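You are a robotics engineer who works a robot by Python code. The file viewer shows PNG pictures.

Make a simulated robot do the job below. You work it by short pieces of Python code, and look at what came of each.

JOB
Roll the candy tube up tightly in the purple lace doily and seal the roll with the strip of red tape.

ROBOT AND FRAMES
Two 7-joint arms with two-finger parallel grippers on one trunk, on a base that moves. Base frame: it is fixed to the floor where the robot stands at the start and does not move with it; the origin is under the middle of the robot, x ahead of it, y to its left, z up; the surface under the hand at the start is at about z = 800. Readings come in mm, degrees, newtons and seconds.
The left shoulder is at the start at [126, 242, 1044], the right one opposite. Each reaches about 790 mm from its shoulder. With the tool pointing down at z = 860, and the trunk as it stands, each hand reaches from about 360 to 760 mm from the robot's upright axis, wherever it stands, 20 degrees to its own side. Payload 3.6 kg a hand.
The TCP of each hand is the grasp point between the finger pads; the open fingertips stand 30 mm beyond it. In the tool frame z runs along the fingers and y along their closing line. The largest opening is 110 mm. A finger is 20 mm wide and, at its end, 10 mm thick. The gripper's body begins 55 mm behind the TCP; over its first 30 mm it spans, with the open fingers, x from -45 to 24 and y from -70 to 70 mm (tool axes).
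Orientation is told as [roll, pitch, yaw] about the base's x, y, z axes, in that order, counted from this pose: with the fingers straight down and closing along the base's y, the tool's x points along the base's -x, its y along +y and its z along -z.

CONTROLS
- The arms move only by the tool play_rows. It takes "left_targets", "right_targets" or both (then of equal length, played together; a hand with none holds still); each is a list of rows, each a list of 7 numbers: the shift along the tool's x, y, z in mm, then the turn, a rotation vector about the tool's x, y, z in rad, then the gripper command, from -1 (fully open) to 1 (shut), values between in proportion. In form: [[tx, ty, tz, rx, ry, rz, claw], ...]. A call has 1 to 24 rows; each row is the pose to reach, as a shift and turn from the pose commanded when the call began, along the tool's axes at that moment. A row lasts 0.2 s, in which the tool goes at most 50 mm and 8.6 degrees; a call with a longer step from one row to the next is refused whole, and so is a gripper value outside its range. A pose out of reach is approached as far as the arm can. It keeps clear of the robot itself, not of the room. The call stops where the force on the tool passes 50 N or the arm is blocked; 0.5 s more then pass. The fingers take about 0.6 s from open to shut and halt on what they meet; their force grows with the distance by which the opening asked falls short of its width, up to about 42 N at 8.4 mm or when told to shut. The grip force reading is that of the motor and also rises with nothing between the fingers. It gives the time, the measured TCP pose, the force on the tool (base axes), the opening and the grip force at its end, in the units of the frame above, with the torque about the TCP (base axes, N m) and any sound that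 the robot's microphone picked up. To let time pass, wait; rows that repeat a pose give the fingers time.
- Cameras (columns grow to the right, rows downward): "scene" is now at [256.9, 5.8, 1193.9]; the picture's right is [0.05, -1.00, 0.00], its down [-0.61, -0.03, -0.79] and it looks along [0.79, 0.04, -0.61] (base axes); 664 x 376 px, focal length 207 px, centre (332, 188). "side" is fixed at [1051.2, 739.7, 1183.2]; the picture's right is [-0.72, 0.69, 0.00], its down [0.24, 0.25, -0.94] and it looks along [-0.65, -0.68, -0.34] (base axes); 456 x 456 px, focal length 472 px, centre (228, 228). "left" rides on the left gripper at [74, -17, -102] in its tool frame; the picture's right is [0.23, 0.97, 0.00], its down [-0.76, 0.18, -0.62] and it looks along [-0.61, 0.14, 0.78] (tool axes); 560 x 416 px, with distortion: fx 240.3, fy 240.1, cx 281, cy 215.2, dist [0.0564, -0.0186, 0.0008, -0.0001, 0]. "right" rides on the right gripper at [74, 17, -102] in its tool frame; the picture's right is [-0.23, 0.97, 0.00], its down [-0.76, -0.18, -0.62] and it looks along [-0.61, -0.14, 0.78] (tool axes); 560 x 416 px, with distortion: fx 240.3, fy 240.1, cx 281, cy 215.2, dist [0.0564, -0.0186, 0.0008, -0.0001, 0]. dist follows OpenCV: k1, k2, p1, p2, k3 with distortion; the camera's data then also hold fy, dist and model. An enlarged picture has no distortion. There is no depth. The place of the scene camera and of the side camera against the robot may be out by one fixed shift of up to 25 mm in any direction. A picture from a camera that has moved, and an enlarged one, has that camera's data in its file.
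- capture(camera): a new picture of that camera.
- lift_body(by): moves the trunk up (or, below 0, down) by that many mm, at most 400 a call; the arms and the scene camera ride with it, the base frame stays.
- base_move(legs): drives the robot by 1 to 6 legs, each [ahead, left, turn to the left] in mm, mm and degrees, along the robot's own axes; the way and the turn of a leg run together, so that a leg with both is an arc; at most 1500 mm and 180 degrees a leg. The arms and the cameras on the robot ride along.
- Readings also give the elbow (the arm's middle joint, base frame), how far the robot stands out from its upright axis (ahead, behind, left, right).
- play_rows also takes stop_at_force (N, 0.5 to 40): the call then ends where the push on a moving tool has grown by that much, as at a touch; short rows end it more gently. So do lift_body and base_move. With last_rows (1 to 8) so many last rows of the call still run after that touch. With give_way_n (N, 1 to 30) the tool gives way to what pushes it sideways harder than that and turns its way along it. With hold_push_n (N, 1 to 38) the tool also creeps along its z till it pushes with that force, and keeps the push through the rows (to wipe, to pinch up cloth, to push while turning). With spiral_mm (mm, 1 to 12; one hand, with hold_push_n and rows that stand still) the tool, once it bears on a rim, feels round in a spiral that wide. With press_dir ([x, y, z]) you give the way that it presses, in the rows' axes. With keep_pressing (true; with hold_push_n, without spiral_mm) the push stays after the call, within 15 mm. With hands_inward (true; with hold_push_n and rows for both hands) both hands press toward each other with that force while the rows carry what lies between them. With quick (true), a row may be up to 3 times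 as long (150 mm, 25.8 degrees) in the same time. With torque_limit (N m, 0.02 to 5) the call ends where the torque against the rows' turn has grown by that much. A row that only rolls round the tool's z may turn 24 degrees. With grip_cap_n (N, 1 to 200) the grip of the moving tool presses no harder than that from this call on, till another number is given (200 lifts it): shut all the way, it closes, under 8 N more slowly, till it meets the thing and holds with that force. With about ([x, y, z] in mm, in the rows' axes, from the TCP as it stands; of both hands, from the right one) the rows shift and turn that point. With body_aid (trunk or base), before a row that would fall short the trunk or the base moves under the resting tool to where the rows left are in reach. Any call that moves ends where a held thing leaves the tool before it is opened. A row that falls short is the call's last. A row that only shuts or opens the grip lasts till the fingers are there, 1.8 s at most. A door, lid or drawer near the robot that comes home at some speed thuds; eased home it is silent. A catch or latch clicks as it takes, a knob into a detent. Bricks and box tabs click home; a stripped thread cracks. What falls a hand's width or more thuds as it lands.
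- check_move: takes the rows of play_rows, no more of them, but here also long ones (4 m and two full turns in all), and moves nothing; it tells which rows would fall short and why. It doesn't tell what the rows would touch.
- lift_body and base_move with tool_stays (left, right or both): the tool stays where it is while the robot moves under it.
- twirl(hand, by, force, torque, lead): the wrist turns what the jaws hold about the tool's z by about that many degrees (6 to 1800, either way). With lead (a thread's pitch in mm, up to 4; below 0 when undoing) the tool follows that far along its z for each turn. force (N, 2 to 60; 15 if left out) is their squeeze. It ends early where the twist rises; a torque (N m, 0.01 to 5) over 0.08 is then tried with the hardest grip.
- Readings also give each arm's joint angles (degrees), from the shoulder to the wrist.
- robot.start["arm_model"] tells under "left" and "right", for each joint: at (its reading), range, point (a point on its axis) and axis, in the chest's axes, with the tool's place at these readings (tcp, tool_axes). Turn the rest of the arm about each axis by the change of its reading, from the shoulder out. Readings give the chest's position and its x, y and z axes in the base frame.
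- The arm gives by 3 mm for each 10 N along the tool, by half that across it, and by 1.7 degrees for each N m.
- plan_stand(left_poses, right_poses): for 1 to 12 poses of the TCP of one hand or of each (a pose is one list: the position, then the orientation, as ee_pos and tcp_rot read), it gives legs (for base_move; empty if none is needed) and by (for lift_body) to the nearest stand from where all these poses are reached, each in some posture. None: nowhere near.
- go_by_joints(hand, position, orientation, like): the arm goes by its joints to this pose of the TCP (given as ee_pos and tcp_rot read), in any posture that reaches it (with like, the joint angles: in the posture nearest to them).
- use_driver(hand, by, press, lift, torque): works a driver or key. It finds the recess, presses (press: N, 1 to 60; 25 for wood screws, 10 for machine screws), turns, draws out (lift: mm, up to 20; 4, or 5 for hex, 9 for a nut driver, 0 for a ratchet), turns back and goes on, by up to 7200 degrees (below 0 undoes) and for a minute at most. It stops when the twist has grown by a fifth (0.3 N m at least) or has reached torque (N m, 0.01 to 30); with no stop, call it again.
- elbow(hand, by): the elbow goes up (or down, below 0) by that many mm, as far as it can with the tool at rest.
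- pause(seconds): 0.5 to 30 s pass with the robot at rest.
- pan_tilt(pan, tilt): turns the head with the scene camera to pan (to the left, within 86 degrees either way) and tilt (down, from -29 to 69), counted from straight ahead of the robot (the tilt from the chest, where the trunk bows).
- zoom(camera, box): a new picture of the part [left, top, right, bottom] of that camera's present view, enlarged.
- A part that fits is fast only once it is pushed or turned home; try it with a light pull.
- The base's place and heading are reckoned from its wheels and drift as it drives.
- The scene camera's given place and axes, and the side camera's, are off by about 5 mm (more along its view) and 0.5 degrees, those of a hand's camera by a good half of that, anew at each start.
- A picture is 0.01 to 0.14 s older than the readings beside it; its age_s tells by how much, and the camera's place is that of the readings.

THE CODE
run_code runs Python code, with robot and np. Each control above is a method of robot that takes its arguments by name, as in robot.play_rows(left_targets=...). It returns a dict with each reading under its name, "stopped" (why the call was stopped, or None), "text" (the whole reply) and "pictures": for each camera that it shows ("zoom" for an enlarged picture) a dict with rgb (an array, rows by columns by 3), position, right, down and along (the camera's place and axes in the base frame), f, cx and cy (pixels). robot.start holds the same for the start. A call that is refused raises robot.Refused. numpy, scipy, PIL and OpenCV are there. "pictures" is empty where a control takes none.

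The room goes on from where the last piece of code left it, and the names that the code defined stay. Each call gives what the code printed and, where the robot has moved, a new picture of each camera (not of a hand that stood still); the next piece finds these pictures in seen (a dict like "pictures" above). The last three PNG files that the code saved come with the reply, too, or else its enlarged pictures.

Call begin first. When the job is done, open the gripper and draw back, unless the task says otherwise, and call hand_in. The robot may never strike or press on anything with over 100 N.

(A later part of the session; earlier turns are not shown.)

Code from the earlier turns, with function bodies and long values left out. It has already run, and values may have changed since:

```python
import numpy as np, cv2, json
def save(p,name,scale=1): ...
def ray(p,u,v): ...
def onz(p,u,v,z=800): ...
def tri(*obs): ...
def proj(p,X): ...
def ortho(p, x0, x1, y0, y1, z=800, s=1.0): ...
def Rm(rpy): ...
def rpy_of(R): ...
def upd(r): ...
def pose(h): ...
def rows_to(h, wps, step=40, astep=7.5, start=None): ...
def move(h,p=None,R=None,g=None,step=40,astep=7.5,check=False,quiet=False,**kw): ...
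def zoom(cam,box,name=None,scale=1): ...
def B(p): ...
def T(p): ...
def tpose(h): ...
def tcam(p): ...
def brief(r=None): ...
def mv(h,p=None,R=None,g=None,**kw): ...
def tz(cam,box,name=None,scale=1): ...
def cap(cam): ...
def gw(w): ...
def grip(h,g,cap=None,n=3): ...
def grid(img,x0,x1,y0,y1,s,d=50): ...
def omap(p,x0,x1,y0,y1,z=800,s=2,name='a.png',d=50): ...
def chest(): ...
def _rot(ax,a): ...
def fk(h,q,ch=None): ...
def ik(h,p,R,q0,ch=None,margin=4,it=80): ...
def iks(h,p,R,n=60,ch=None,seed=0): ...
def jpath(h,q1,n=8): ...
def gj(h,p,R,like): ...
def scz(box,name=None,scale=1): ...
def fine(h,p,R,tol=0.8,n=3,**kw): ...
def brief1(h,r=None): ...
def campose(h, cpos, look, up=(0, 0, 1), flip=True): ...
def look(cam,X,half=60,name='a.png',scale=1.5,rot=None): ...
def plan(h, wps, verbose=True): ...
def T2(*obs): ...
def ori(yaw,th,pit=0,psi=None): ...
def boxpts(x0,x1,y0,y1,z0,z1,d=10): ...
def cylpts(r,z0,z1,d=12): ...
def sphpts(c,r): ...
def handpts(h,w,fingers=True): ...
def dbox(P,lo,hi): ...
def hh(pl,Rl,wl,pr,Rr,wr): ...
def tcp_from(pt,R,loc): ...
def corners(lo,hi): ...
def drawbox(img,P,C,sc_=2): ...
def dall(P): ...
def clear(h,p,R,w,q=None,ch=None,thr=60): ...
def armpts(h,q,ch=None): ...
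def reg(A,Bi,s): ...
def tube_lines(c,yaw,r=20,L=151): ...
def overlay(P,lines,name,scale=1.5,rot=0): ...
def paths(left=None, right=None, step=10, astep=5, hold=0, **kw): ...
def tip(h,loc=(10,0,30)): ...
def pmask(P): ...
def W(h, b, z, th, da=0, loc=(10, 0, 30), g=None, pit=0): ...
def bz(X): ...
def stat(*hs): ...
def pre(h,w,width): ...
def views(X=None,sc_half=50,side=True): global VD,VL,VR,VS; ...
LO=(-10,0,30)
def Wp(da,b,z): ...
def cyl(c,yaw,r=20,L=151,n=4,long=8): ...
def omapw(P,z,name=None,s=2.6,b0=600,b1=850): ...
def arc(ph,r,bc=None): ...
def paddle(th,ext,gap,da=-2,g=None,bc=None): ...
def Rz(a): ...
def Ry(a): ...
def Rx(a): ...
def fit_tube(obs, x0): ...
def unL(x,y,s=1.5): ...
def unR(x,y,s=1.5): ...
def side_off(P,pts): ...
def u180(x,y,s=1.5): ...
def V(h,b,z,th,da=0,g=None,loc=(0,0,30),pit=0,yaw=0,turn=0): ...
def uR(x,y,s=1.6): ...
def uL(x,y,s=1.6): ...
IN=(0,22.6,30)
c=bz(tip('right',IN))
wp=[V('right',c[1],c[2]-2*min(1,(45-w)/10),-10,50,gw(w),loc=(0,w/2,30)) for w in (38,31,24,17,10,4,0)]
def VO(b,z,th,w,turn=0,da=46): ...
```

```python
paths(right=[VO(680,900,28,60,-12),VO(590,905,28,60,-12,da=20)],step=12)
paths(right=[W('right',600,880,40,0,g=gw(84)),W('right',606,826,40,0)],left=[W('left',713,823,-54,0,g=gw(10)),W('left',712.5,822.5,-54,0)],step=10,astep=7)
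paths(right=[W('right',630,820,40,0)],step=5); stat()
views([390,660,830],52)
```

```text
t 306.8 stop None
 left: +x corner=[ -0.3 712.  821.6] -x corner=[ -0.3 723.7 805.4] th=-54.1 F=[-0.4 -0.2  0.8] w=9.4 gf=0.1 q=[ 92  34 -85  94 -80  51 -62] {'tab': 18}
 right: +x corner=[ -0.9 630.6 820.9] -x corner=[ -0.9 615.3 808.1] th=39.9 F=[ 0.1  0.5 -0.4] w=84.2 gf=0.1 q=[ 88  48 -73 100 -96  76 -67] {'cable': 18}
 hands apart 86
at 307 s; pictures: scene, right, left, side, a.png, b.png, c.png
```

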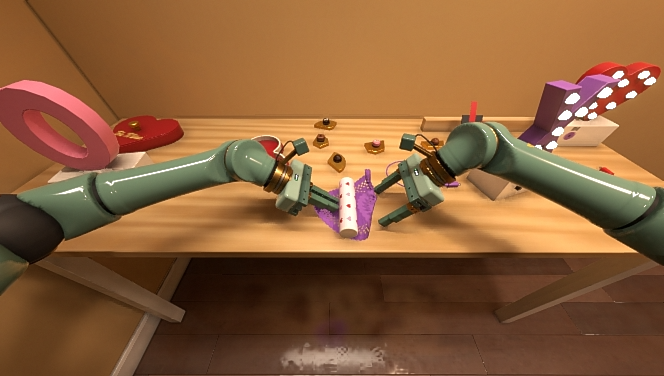

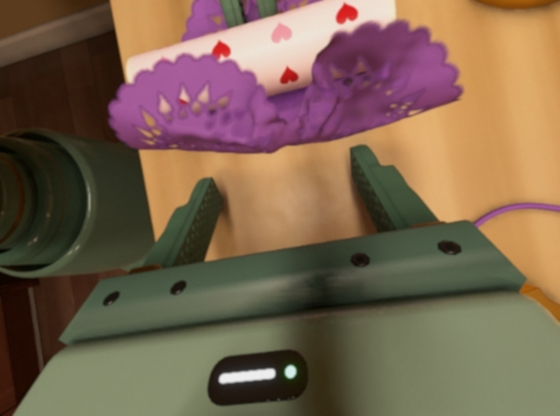

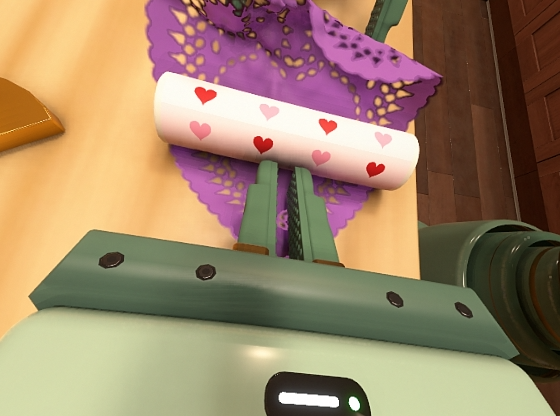

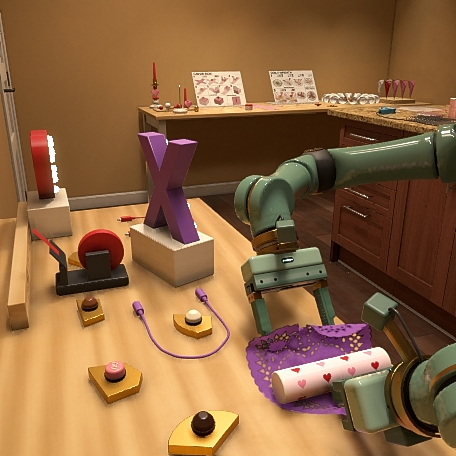

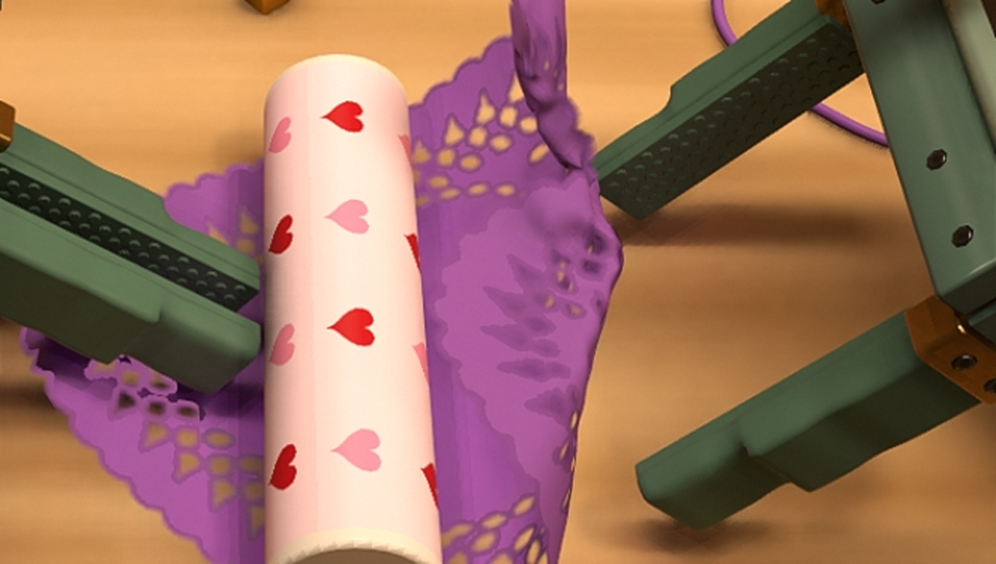

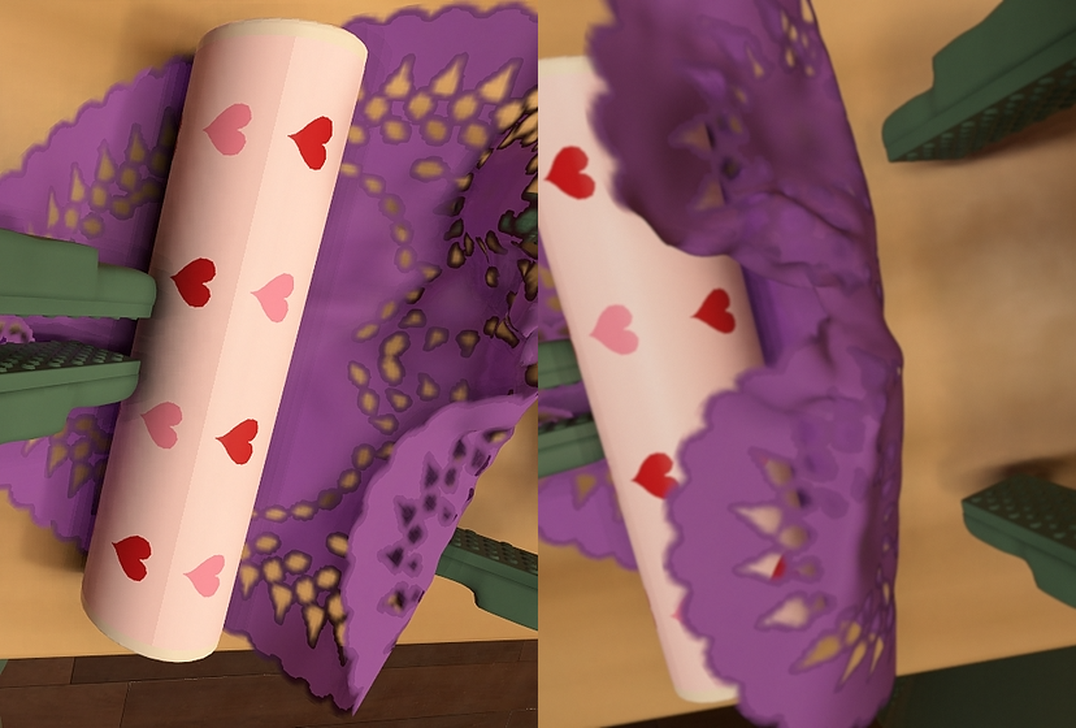

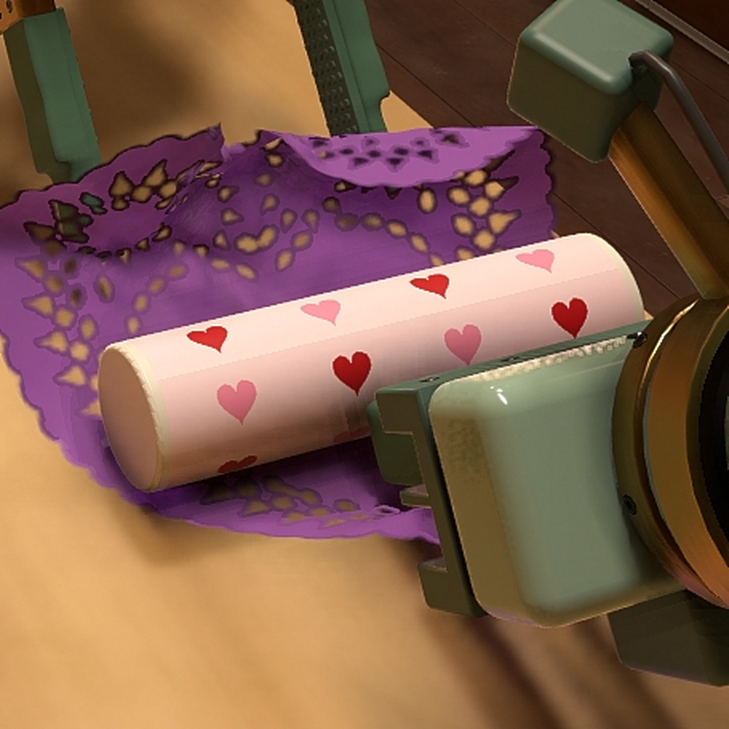

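```python
paths(right=[W('right',b,z,42,0) for b,z in((641,824),(652,837),(664,847),(678,851))],step=4)
VD=tz('side',[235,300,395,440],'d.png',1.6)
paths(right=[W('right',*arc(ph,24),42,0,LO) for ph in(135,150,165,178)],step=3,stop_at_force=5); stat()
views([390,695,830],50)
```

```text
t 313.3 stop None
 left: +x corner=[ -0.4 712.1 821.6] -x corner=[ -0.4 723.8 805.4] th=-54.1 F=[ 0.1  1.7 -0.2] w=9.4 gf=0.0 q=[ 92  34 -85  94 -80  51 -62] {'tab': 18}
 right: +x corner=[  0.9 705.8 860.9] -x corner=[  0.8 691.  847.5] th=42.2 F=[0.6 0.1 0.1] w=84.2 gf=0.0 q=[ 92  38 -72  99 -99  75 -56] {}
 hands apart 40
at 314 s; pictures: scene, right, side, a.png, b.png, c.png
```

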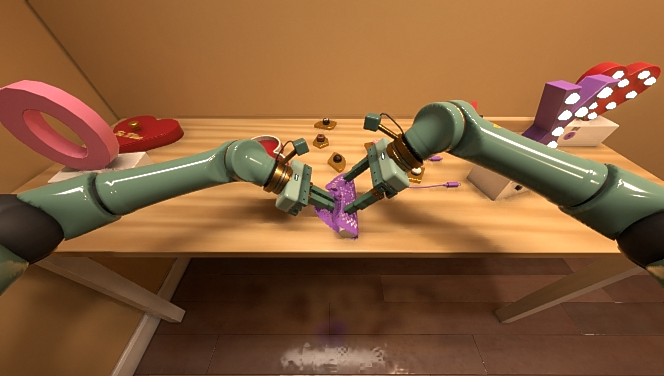

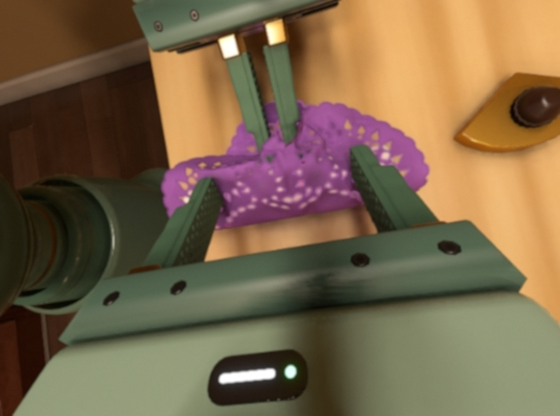

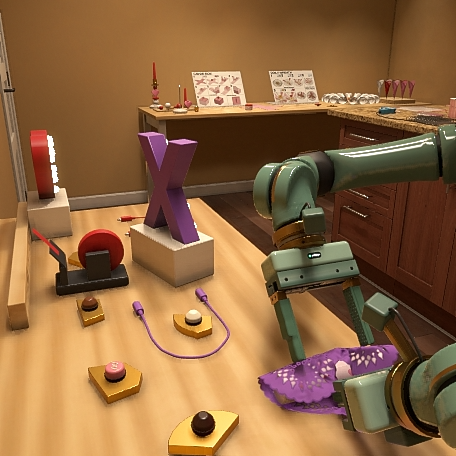

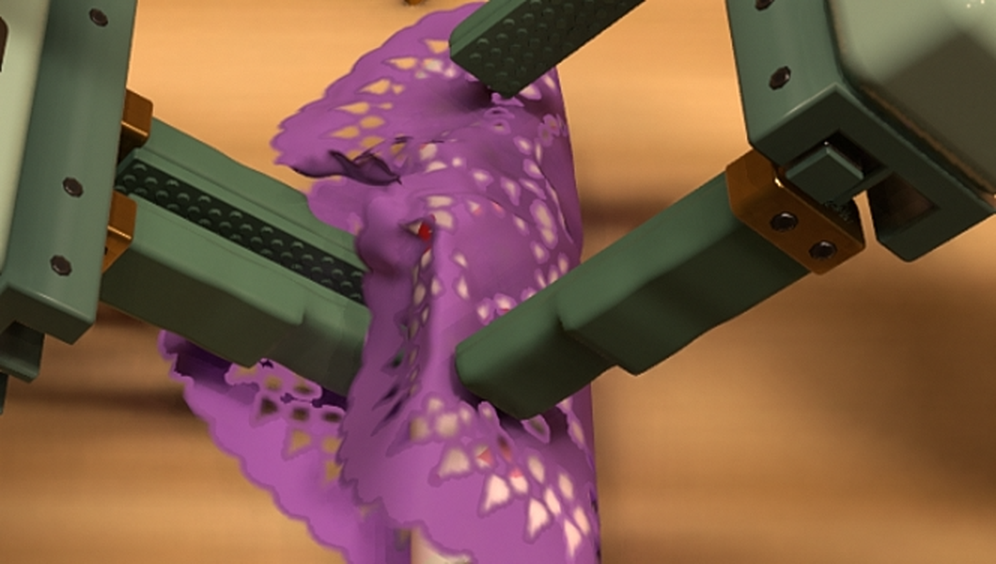

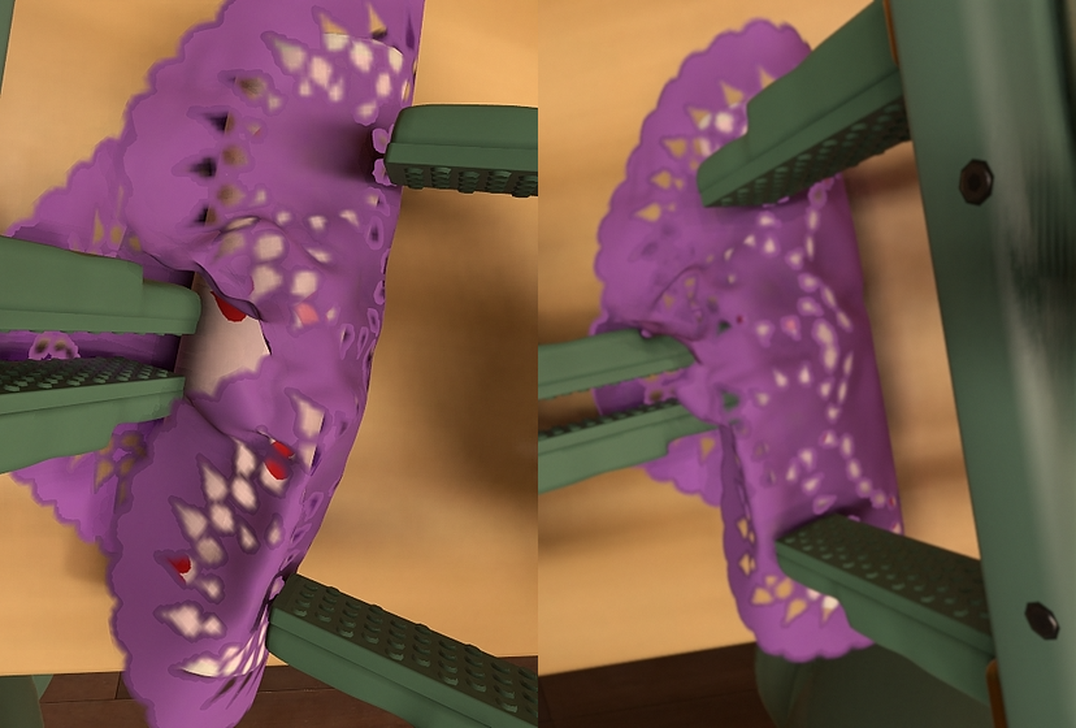

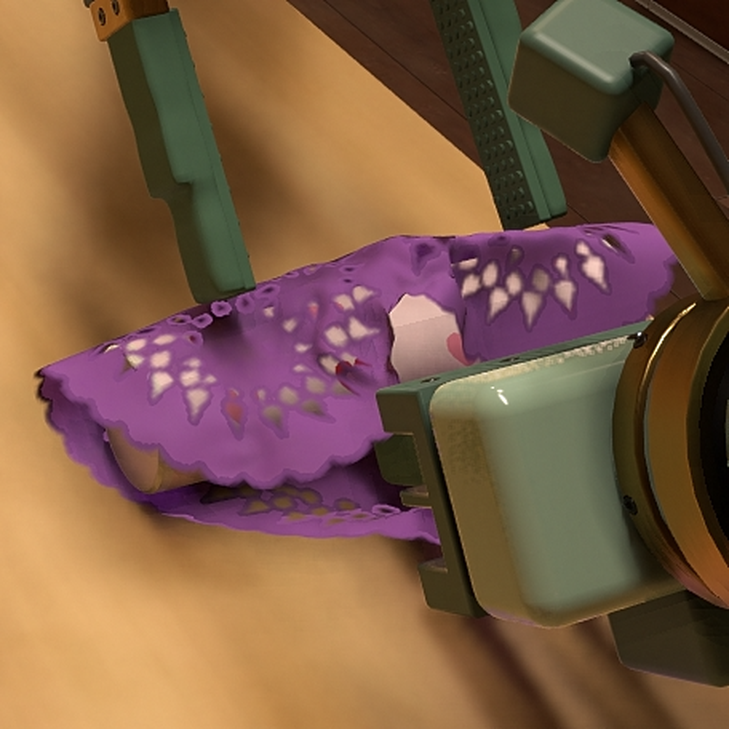

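```python
paths(right=[W('right',690,838,42,0,LO)],step=1,stop_at_force=2.5); r=upd(robot.pause(seconds=1)); stat('right')
paths(left=[W('left',730,826,-54,0),W('left',755,835,-48,0)],step=6)
paths(left=[W('left',755,850,-38,0,g=gw(76)),W('left',742,850,-35,0)],step=6,hold=1); stat()
views([390,700,830],50)
```

```text
t 317.0 stop None
 right: +x corner=[  0.4 704.4 852.8] -x corner=[  0.4 689.5 839.4] th=42.0 F=[ 0.1 -1.4  1.7] w=84.2 gf=0.1 q=[ 91  39 -73  99 -99  74 -56] {}
 hands apart 37
t 321.0 stop None
 left: +x corner=[  0.6 741.7 850.4] -x corner=[  0.6 758.1 838.8] th=-35.2 F=[-0.8 -0.6  0.1] w=76.4 gf=0.0 q=[108  32 -92  95 -90  67 -52] {}
 right: +x corner=[  0.4 704.5 852.8] -x corner=[  0.5 689.6 839.4] th=42.0 F=[ 0.2 -0.6  1.9] w=84.2 gf=0.1 q=[ 91  39 -73  99 -99  74 -56] {}
 hands apart 37
at 321 s; pictures: scene, right, left, side, a.png, b.png, c.png
```

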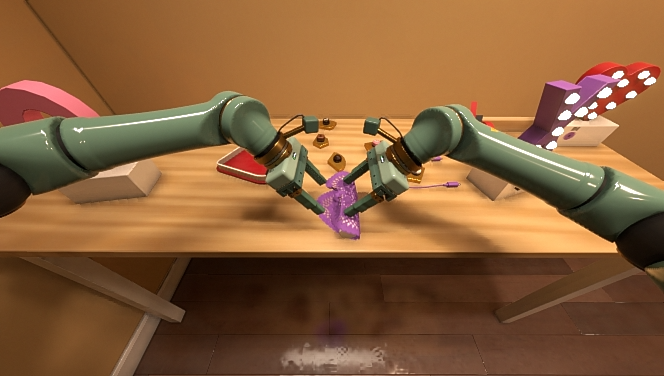

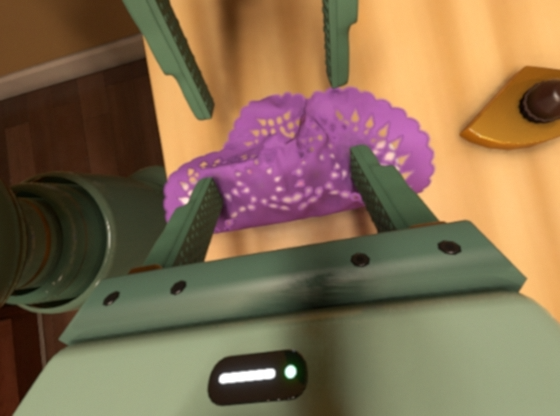

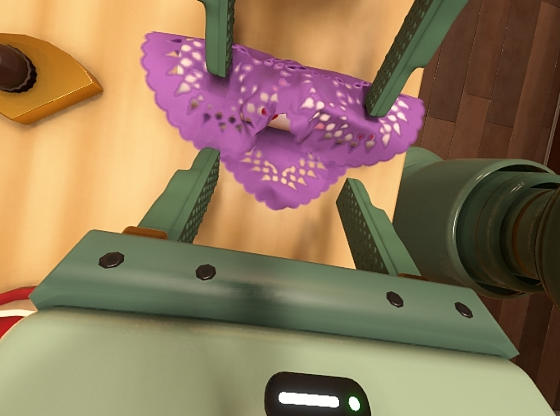

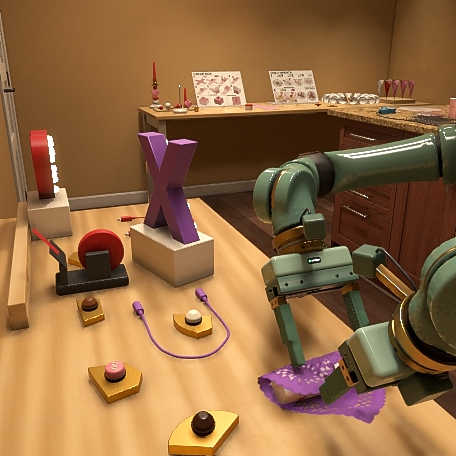

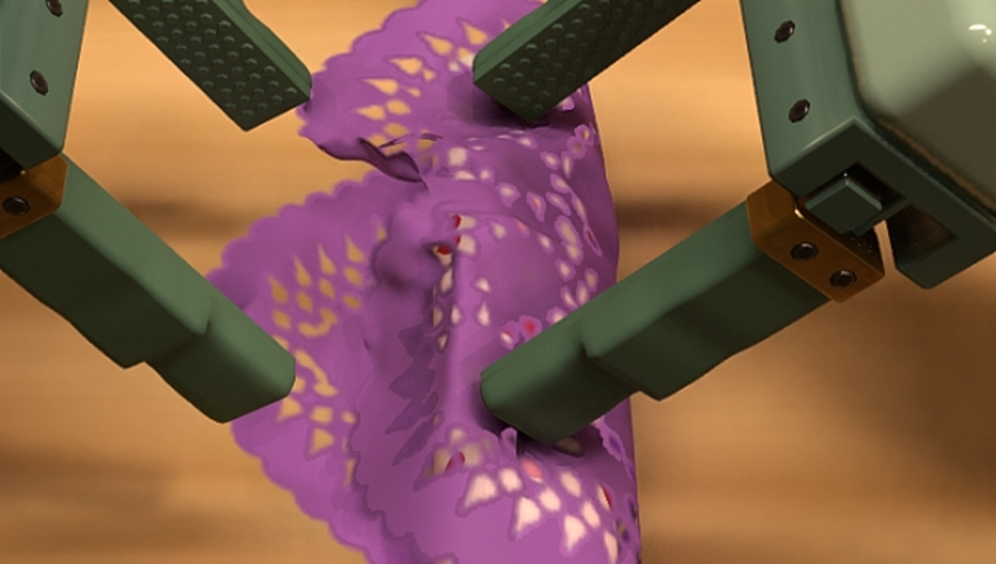

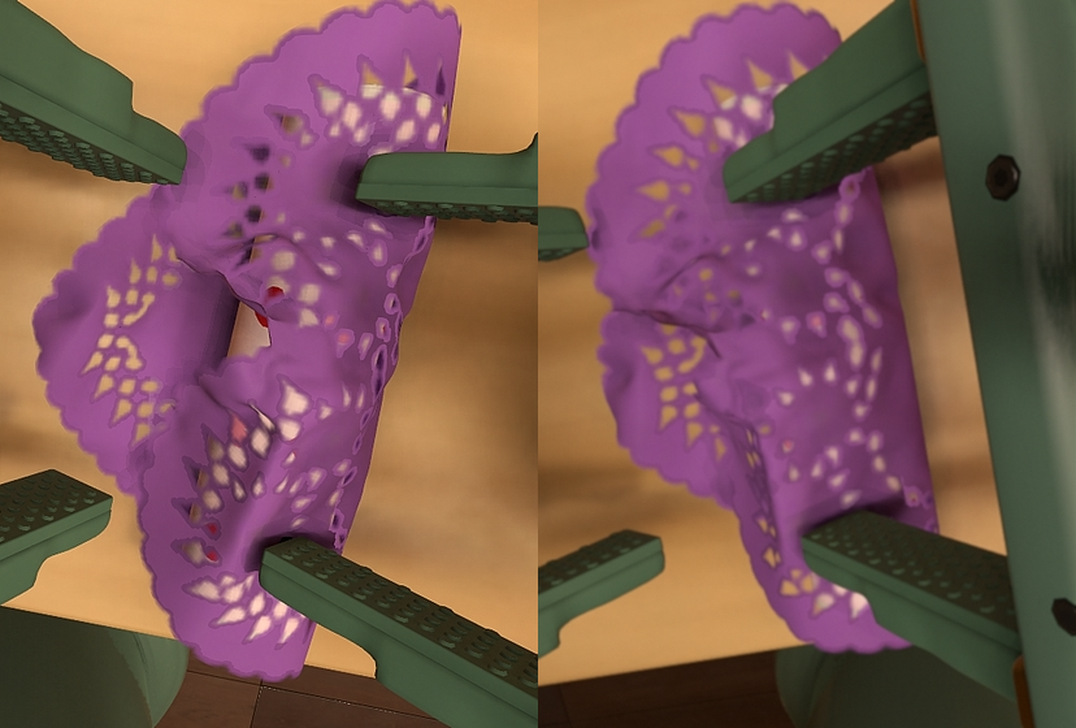

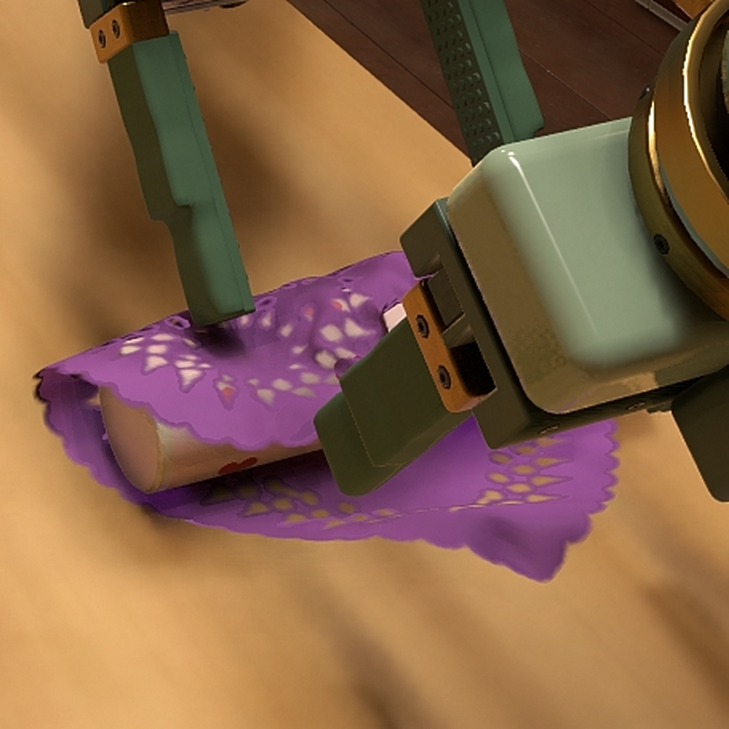

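```python
paths(left=[W('left',b,z,-33,0) for b,z in((730,854),(724,850),(723,840),(720,831))],step=3,stop_at_force=4); stat('left')
views([390,705,825],45)
```

```text
t 324.7 stop None
 left: +x corner=[  0.5 721.7 832. ] -x corner=[  0.5 738.5 821.1] th=-33.0 F=[-0.3 -0.8  0.7] w=76.4 gf=0.0 q=[107  28 -94  93 -93  66 -48] {}
 hands apart 26
at 325 s; pictures: scene, left, side, a.png, b.png, c.png
```

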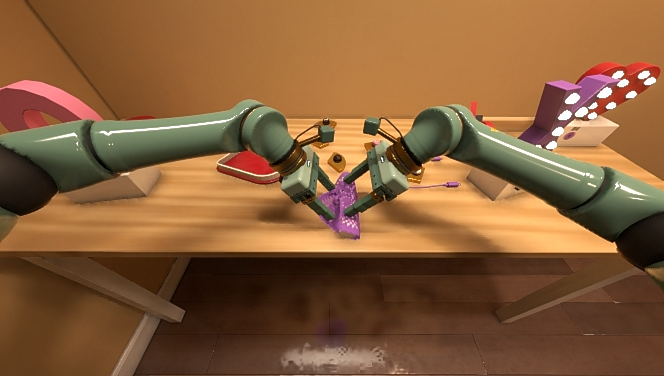

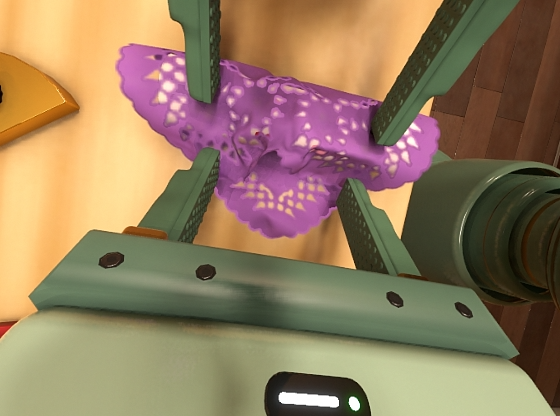

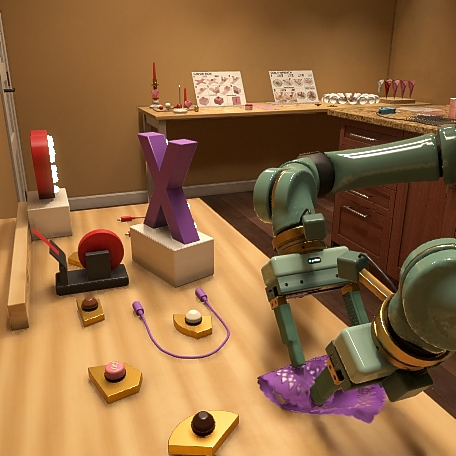

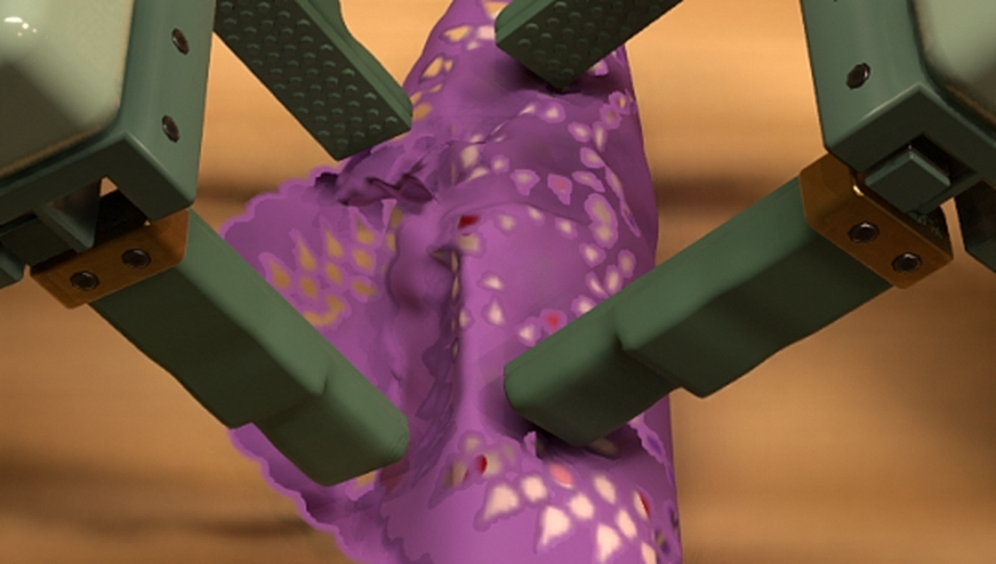

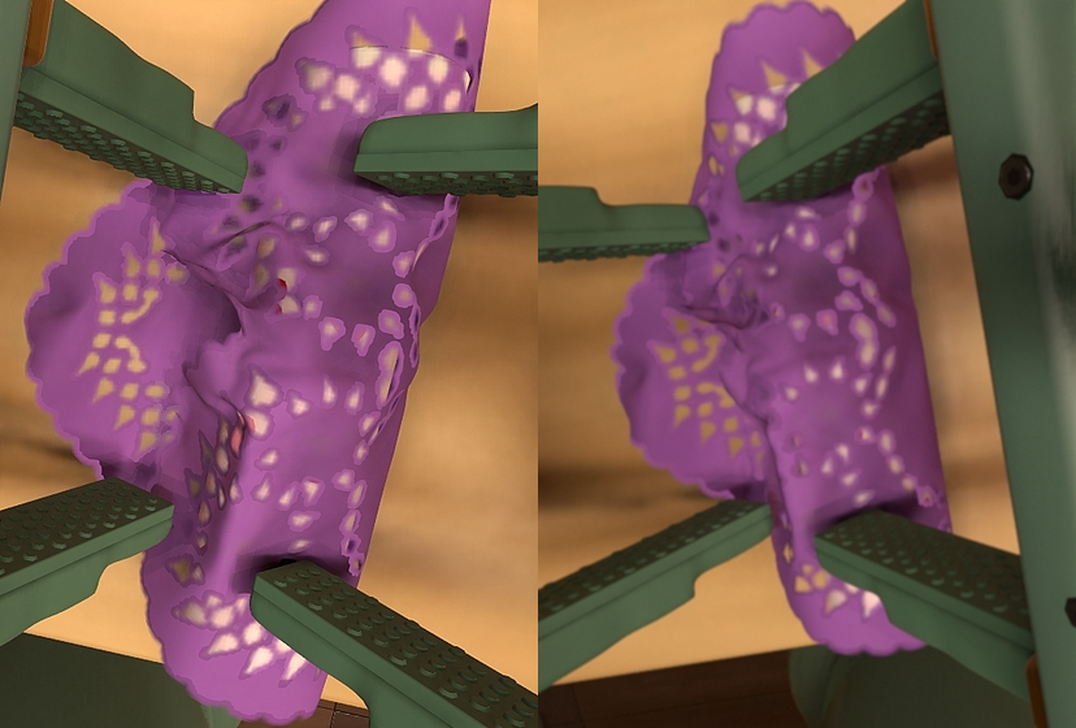

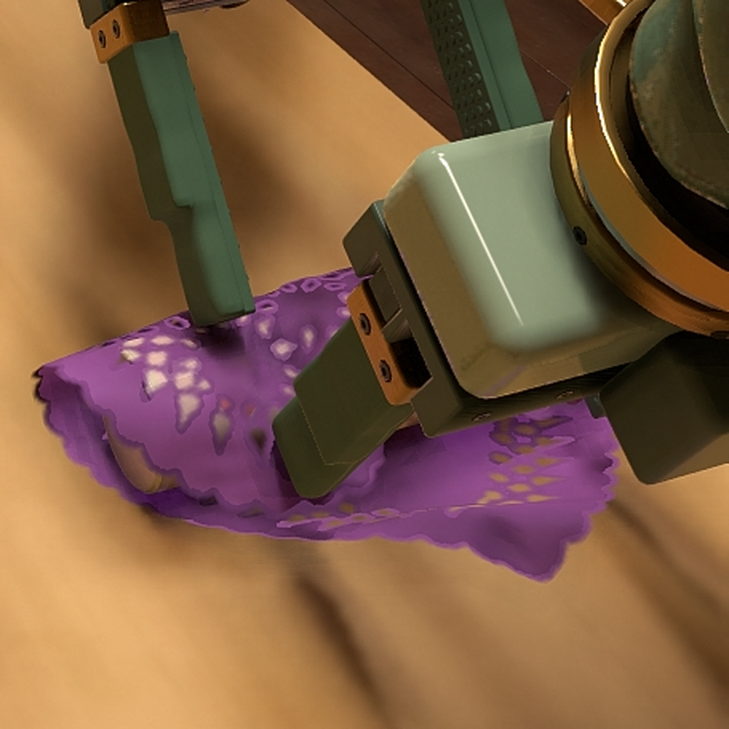

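```python
BC=692.
c0=bz(tip('right',LO)); l0=bz(tip('left'))
wr=[];wl=[]
for al in np.arange(3,28,3):
    bc=BC-21*np.radians(al); ph=173-al; rr=18.7+1.0*al/27
    b,z=arc(ph,rr,bc); wr.append(W('right',b+(c0[1]-arc(173,18.7)[0]),z+(c0[2]-arc(173,18.7)[1]),42,c0[0],LO))
    wl.append(W('left',l0[1]-(BC-bc),l0[2],-33,l0[0]))
paths(left=wl,right=wr,step=4); r=upd(robot.pause(seconds=1)); stat()
views([390,695,825],45)
```

```text
t 327.8 stop None
 left: +x corner=[ -0.7 709.8 832.5] -x corner=[ -0.7 726.6 821.6] th=-33.0 F=[-0.1  1.2  0.5] w=76.4 gf=0.1 q=[107  26 -94  92 -93  66 -47] {}
 right: +x corner=[ -0.4 686.5 851.7] -x corner=[ -0.3 671.7 838.3] th=42.0 F=[-0.   0.5  0.1] w=84.2 gf=0.0 q=[ 91  41 -72 100 -98  75 -59] {}
 hands apart 30
at 328 s; pictures: scene, right, left, side, a.png, b.png, c.png
```

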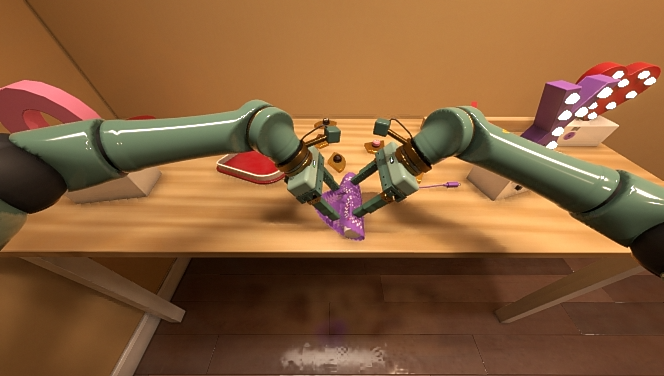

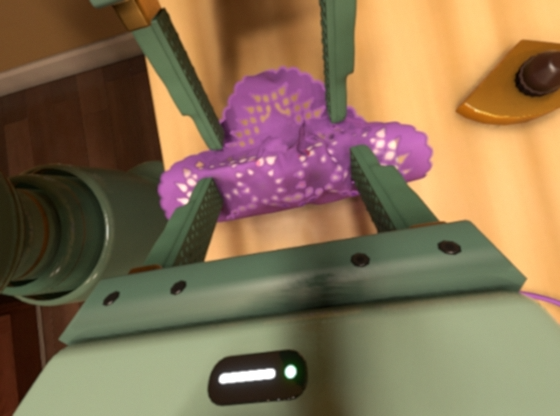

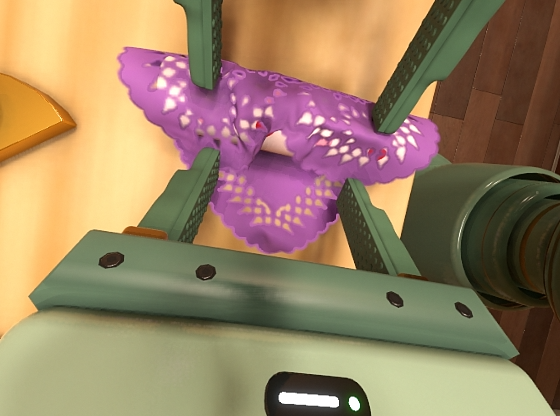

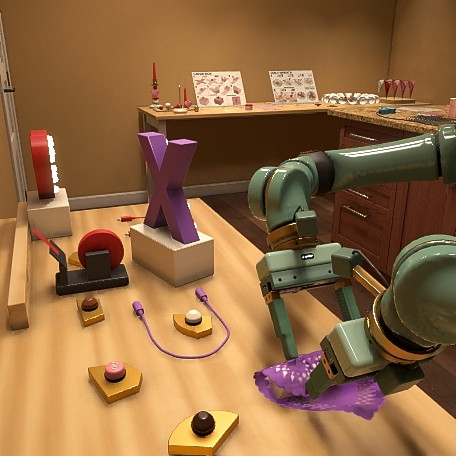

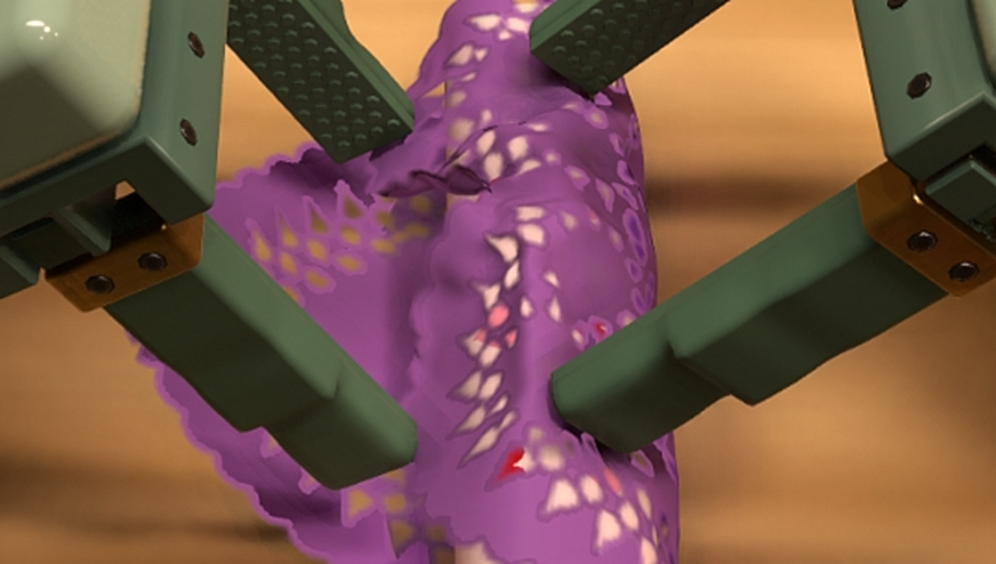

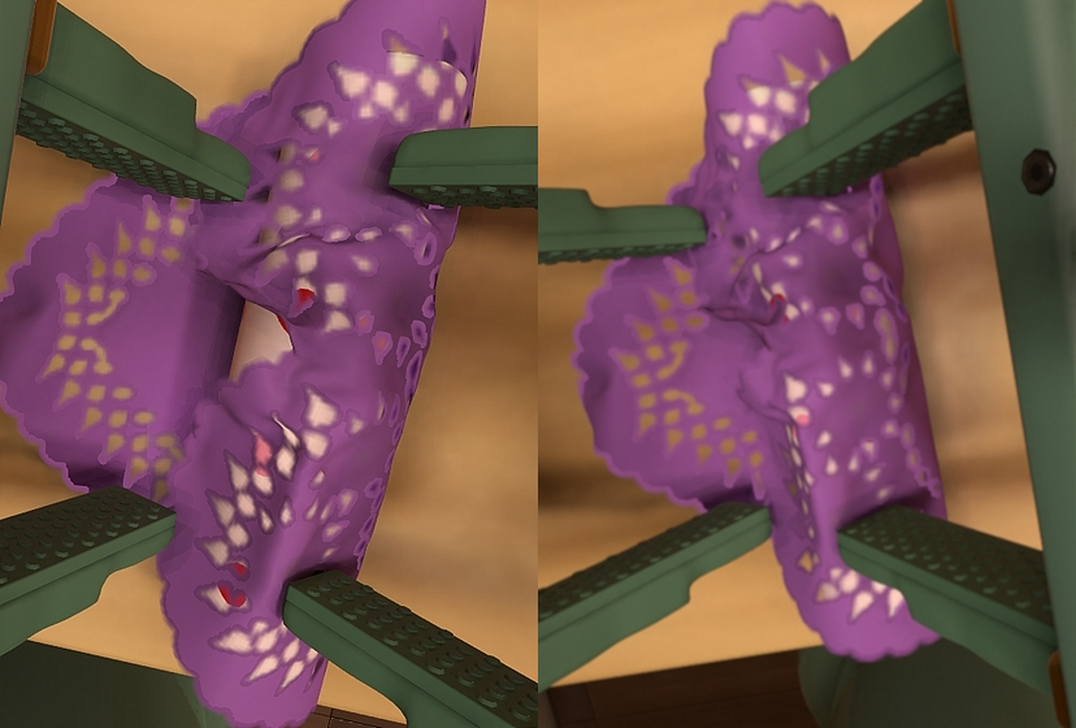

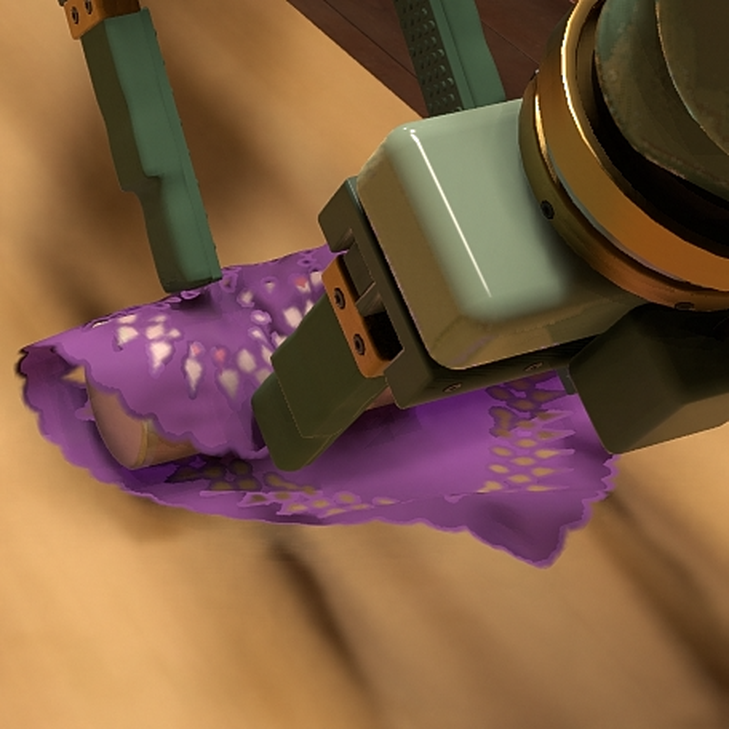

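```python
import inspect
stat('left','right')
views(Wp(0,690,820))
```

```text
t 327.8 stop None
 left: +x corner=[ -0.7 709.8 832.5] -x corner=[ -0.7 726.6 821.6] th=-33.0 F=[-0.1  1.2  0.5] w=76.4 gf=0.1 q=[107  26 -94  92 -93  66 -47] {}
 right: +x corner=[ -0.4 686.5 851.7] -x corner=[ -0.3 671.7 838.3] th=42.0 F=[-0.   0.5  0.1] w=84.2 gf=0.0 q=[ 91  41 -72 100 -98  75 -59] {}
 hands apart 30
at 328 s; pictures: a.png, b.png, c.png
```

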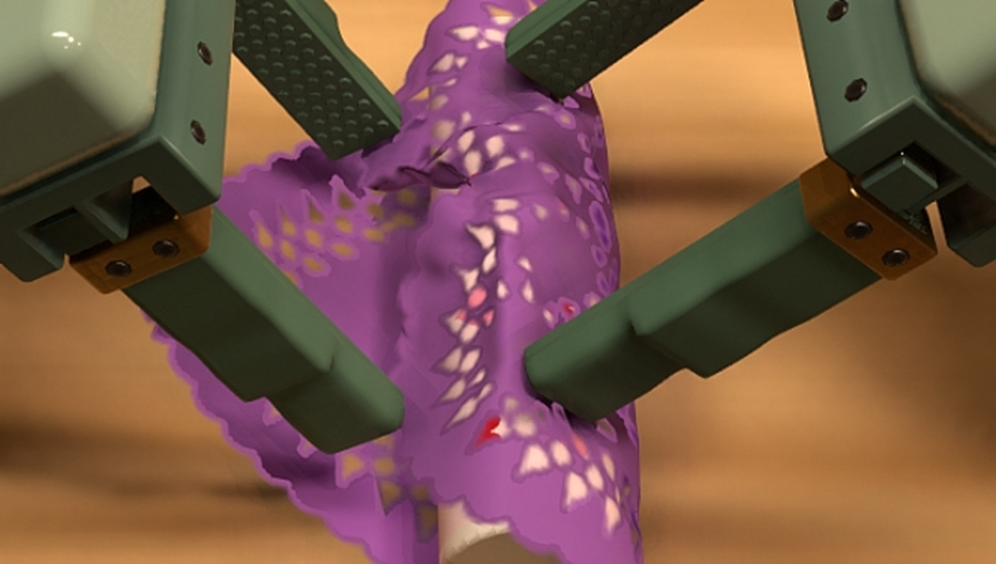

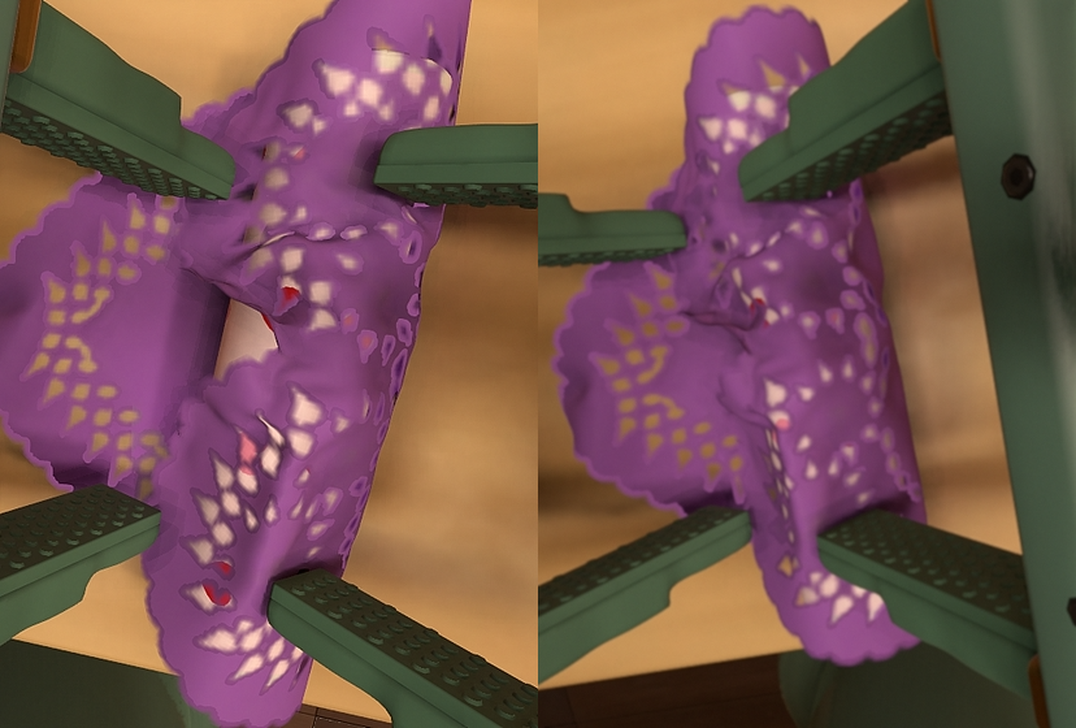

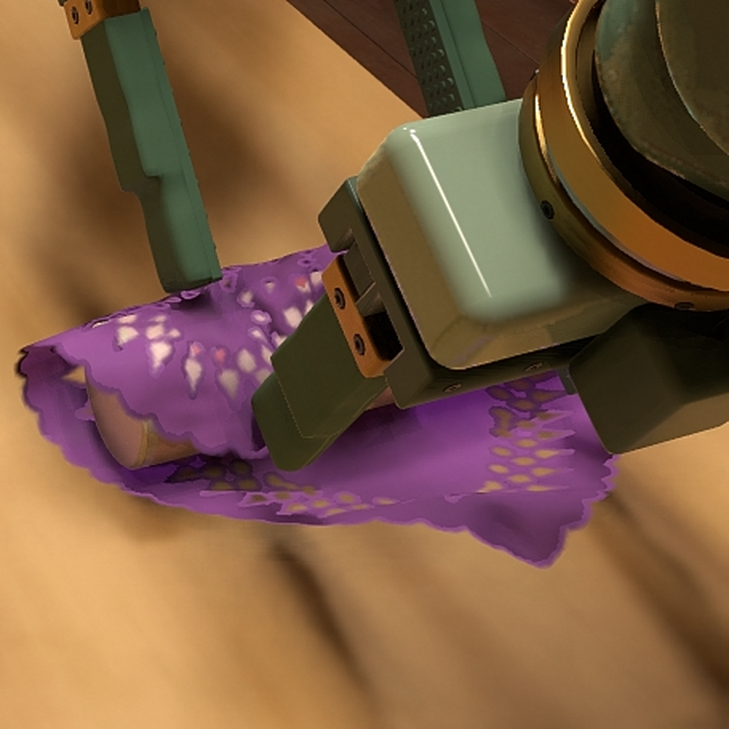

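```python
LO=(-10,0,30)
BC=681.5
r=paths(right=[W('right',672.2,837.0,42,0,LO)],step=2,hold=2); stat('right')
r=paths(left=[W('left',706.5,827,-33),W('left',704.5,821.5,-32)],step=2,hold=2); stat()
views(Wp(0,695,820))
```

```text
t 328.5 stop None
 right: +x corner=[  1.1 686.9 849.6] -x corner=[  1.1 672.1 836.2] th=42.0 F=[-1.   0.   1.1] w=84.2 gf=0.0 q=[ 91  41 -72  99 -98  75 -59] {}
 hands apart 28
t 330.4 stop None
 left: +x corner=[  0.2 706.  819.6] -x corner=[  0.2 723.  809. ] th=-31.8 F=[-0.1  1.4 -0.3] w=76.4 gf=0.1 q=[107  24 -95  91 -94  65 -47] {}
 right: +x corner=[  0.7 686.5 849.2] -x corner=[  0.8 671.6 835.8] th=42.0 F=[-0.7 -0.6  0.9] w=84.2 gf=0.1 q=[ 91  41 -72  99 -98  75 -59] {}
 hands apart 30
at 331 s; pictures: scene, left, side, a.png, b.png, c.png
```

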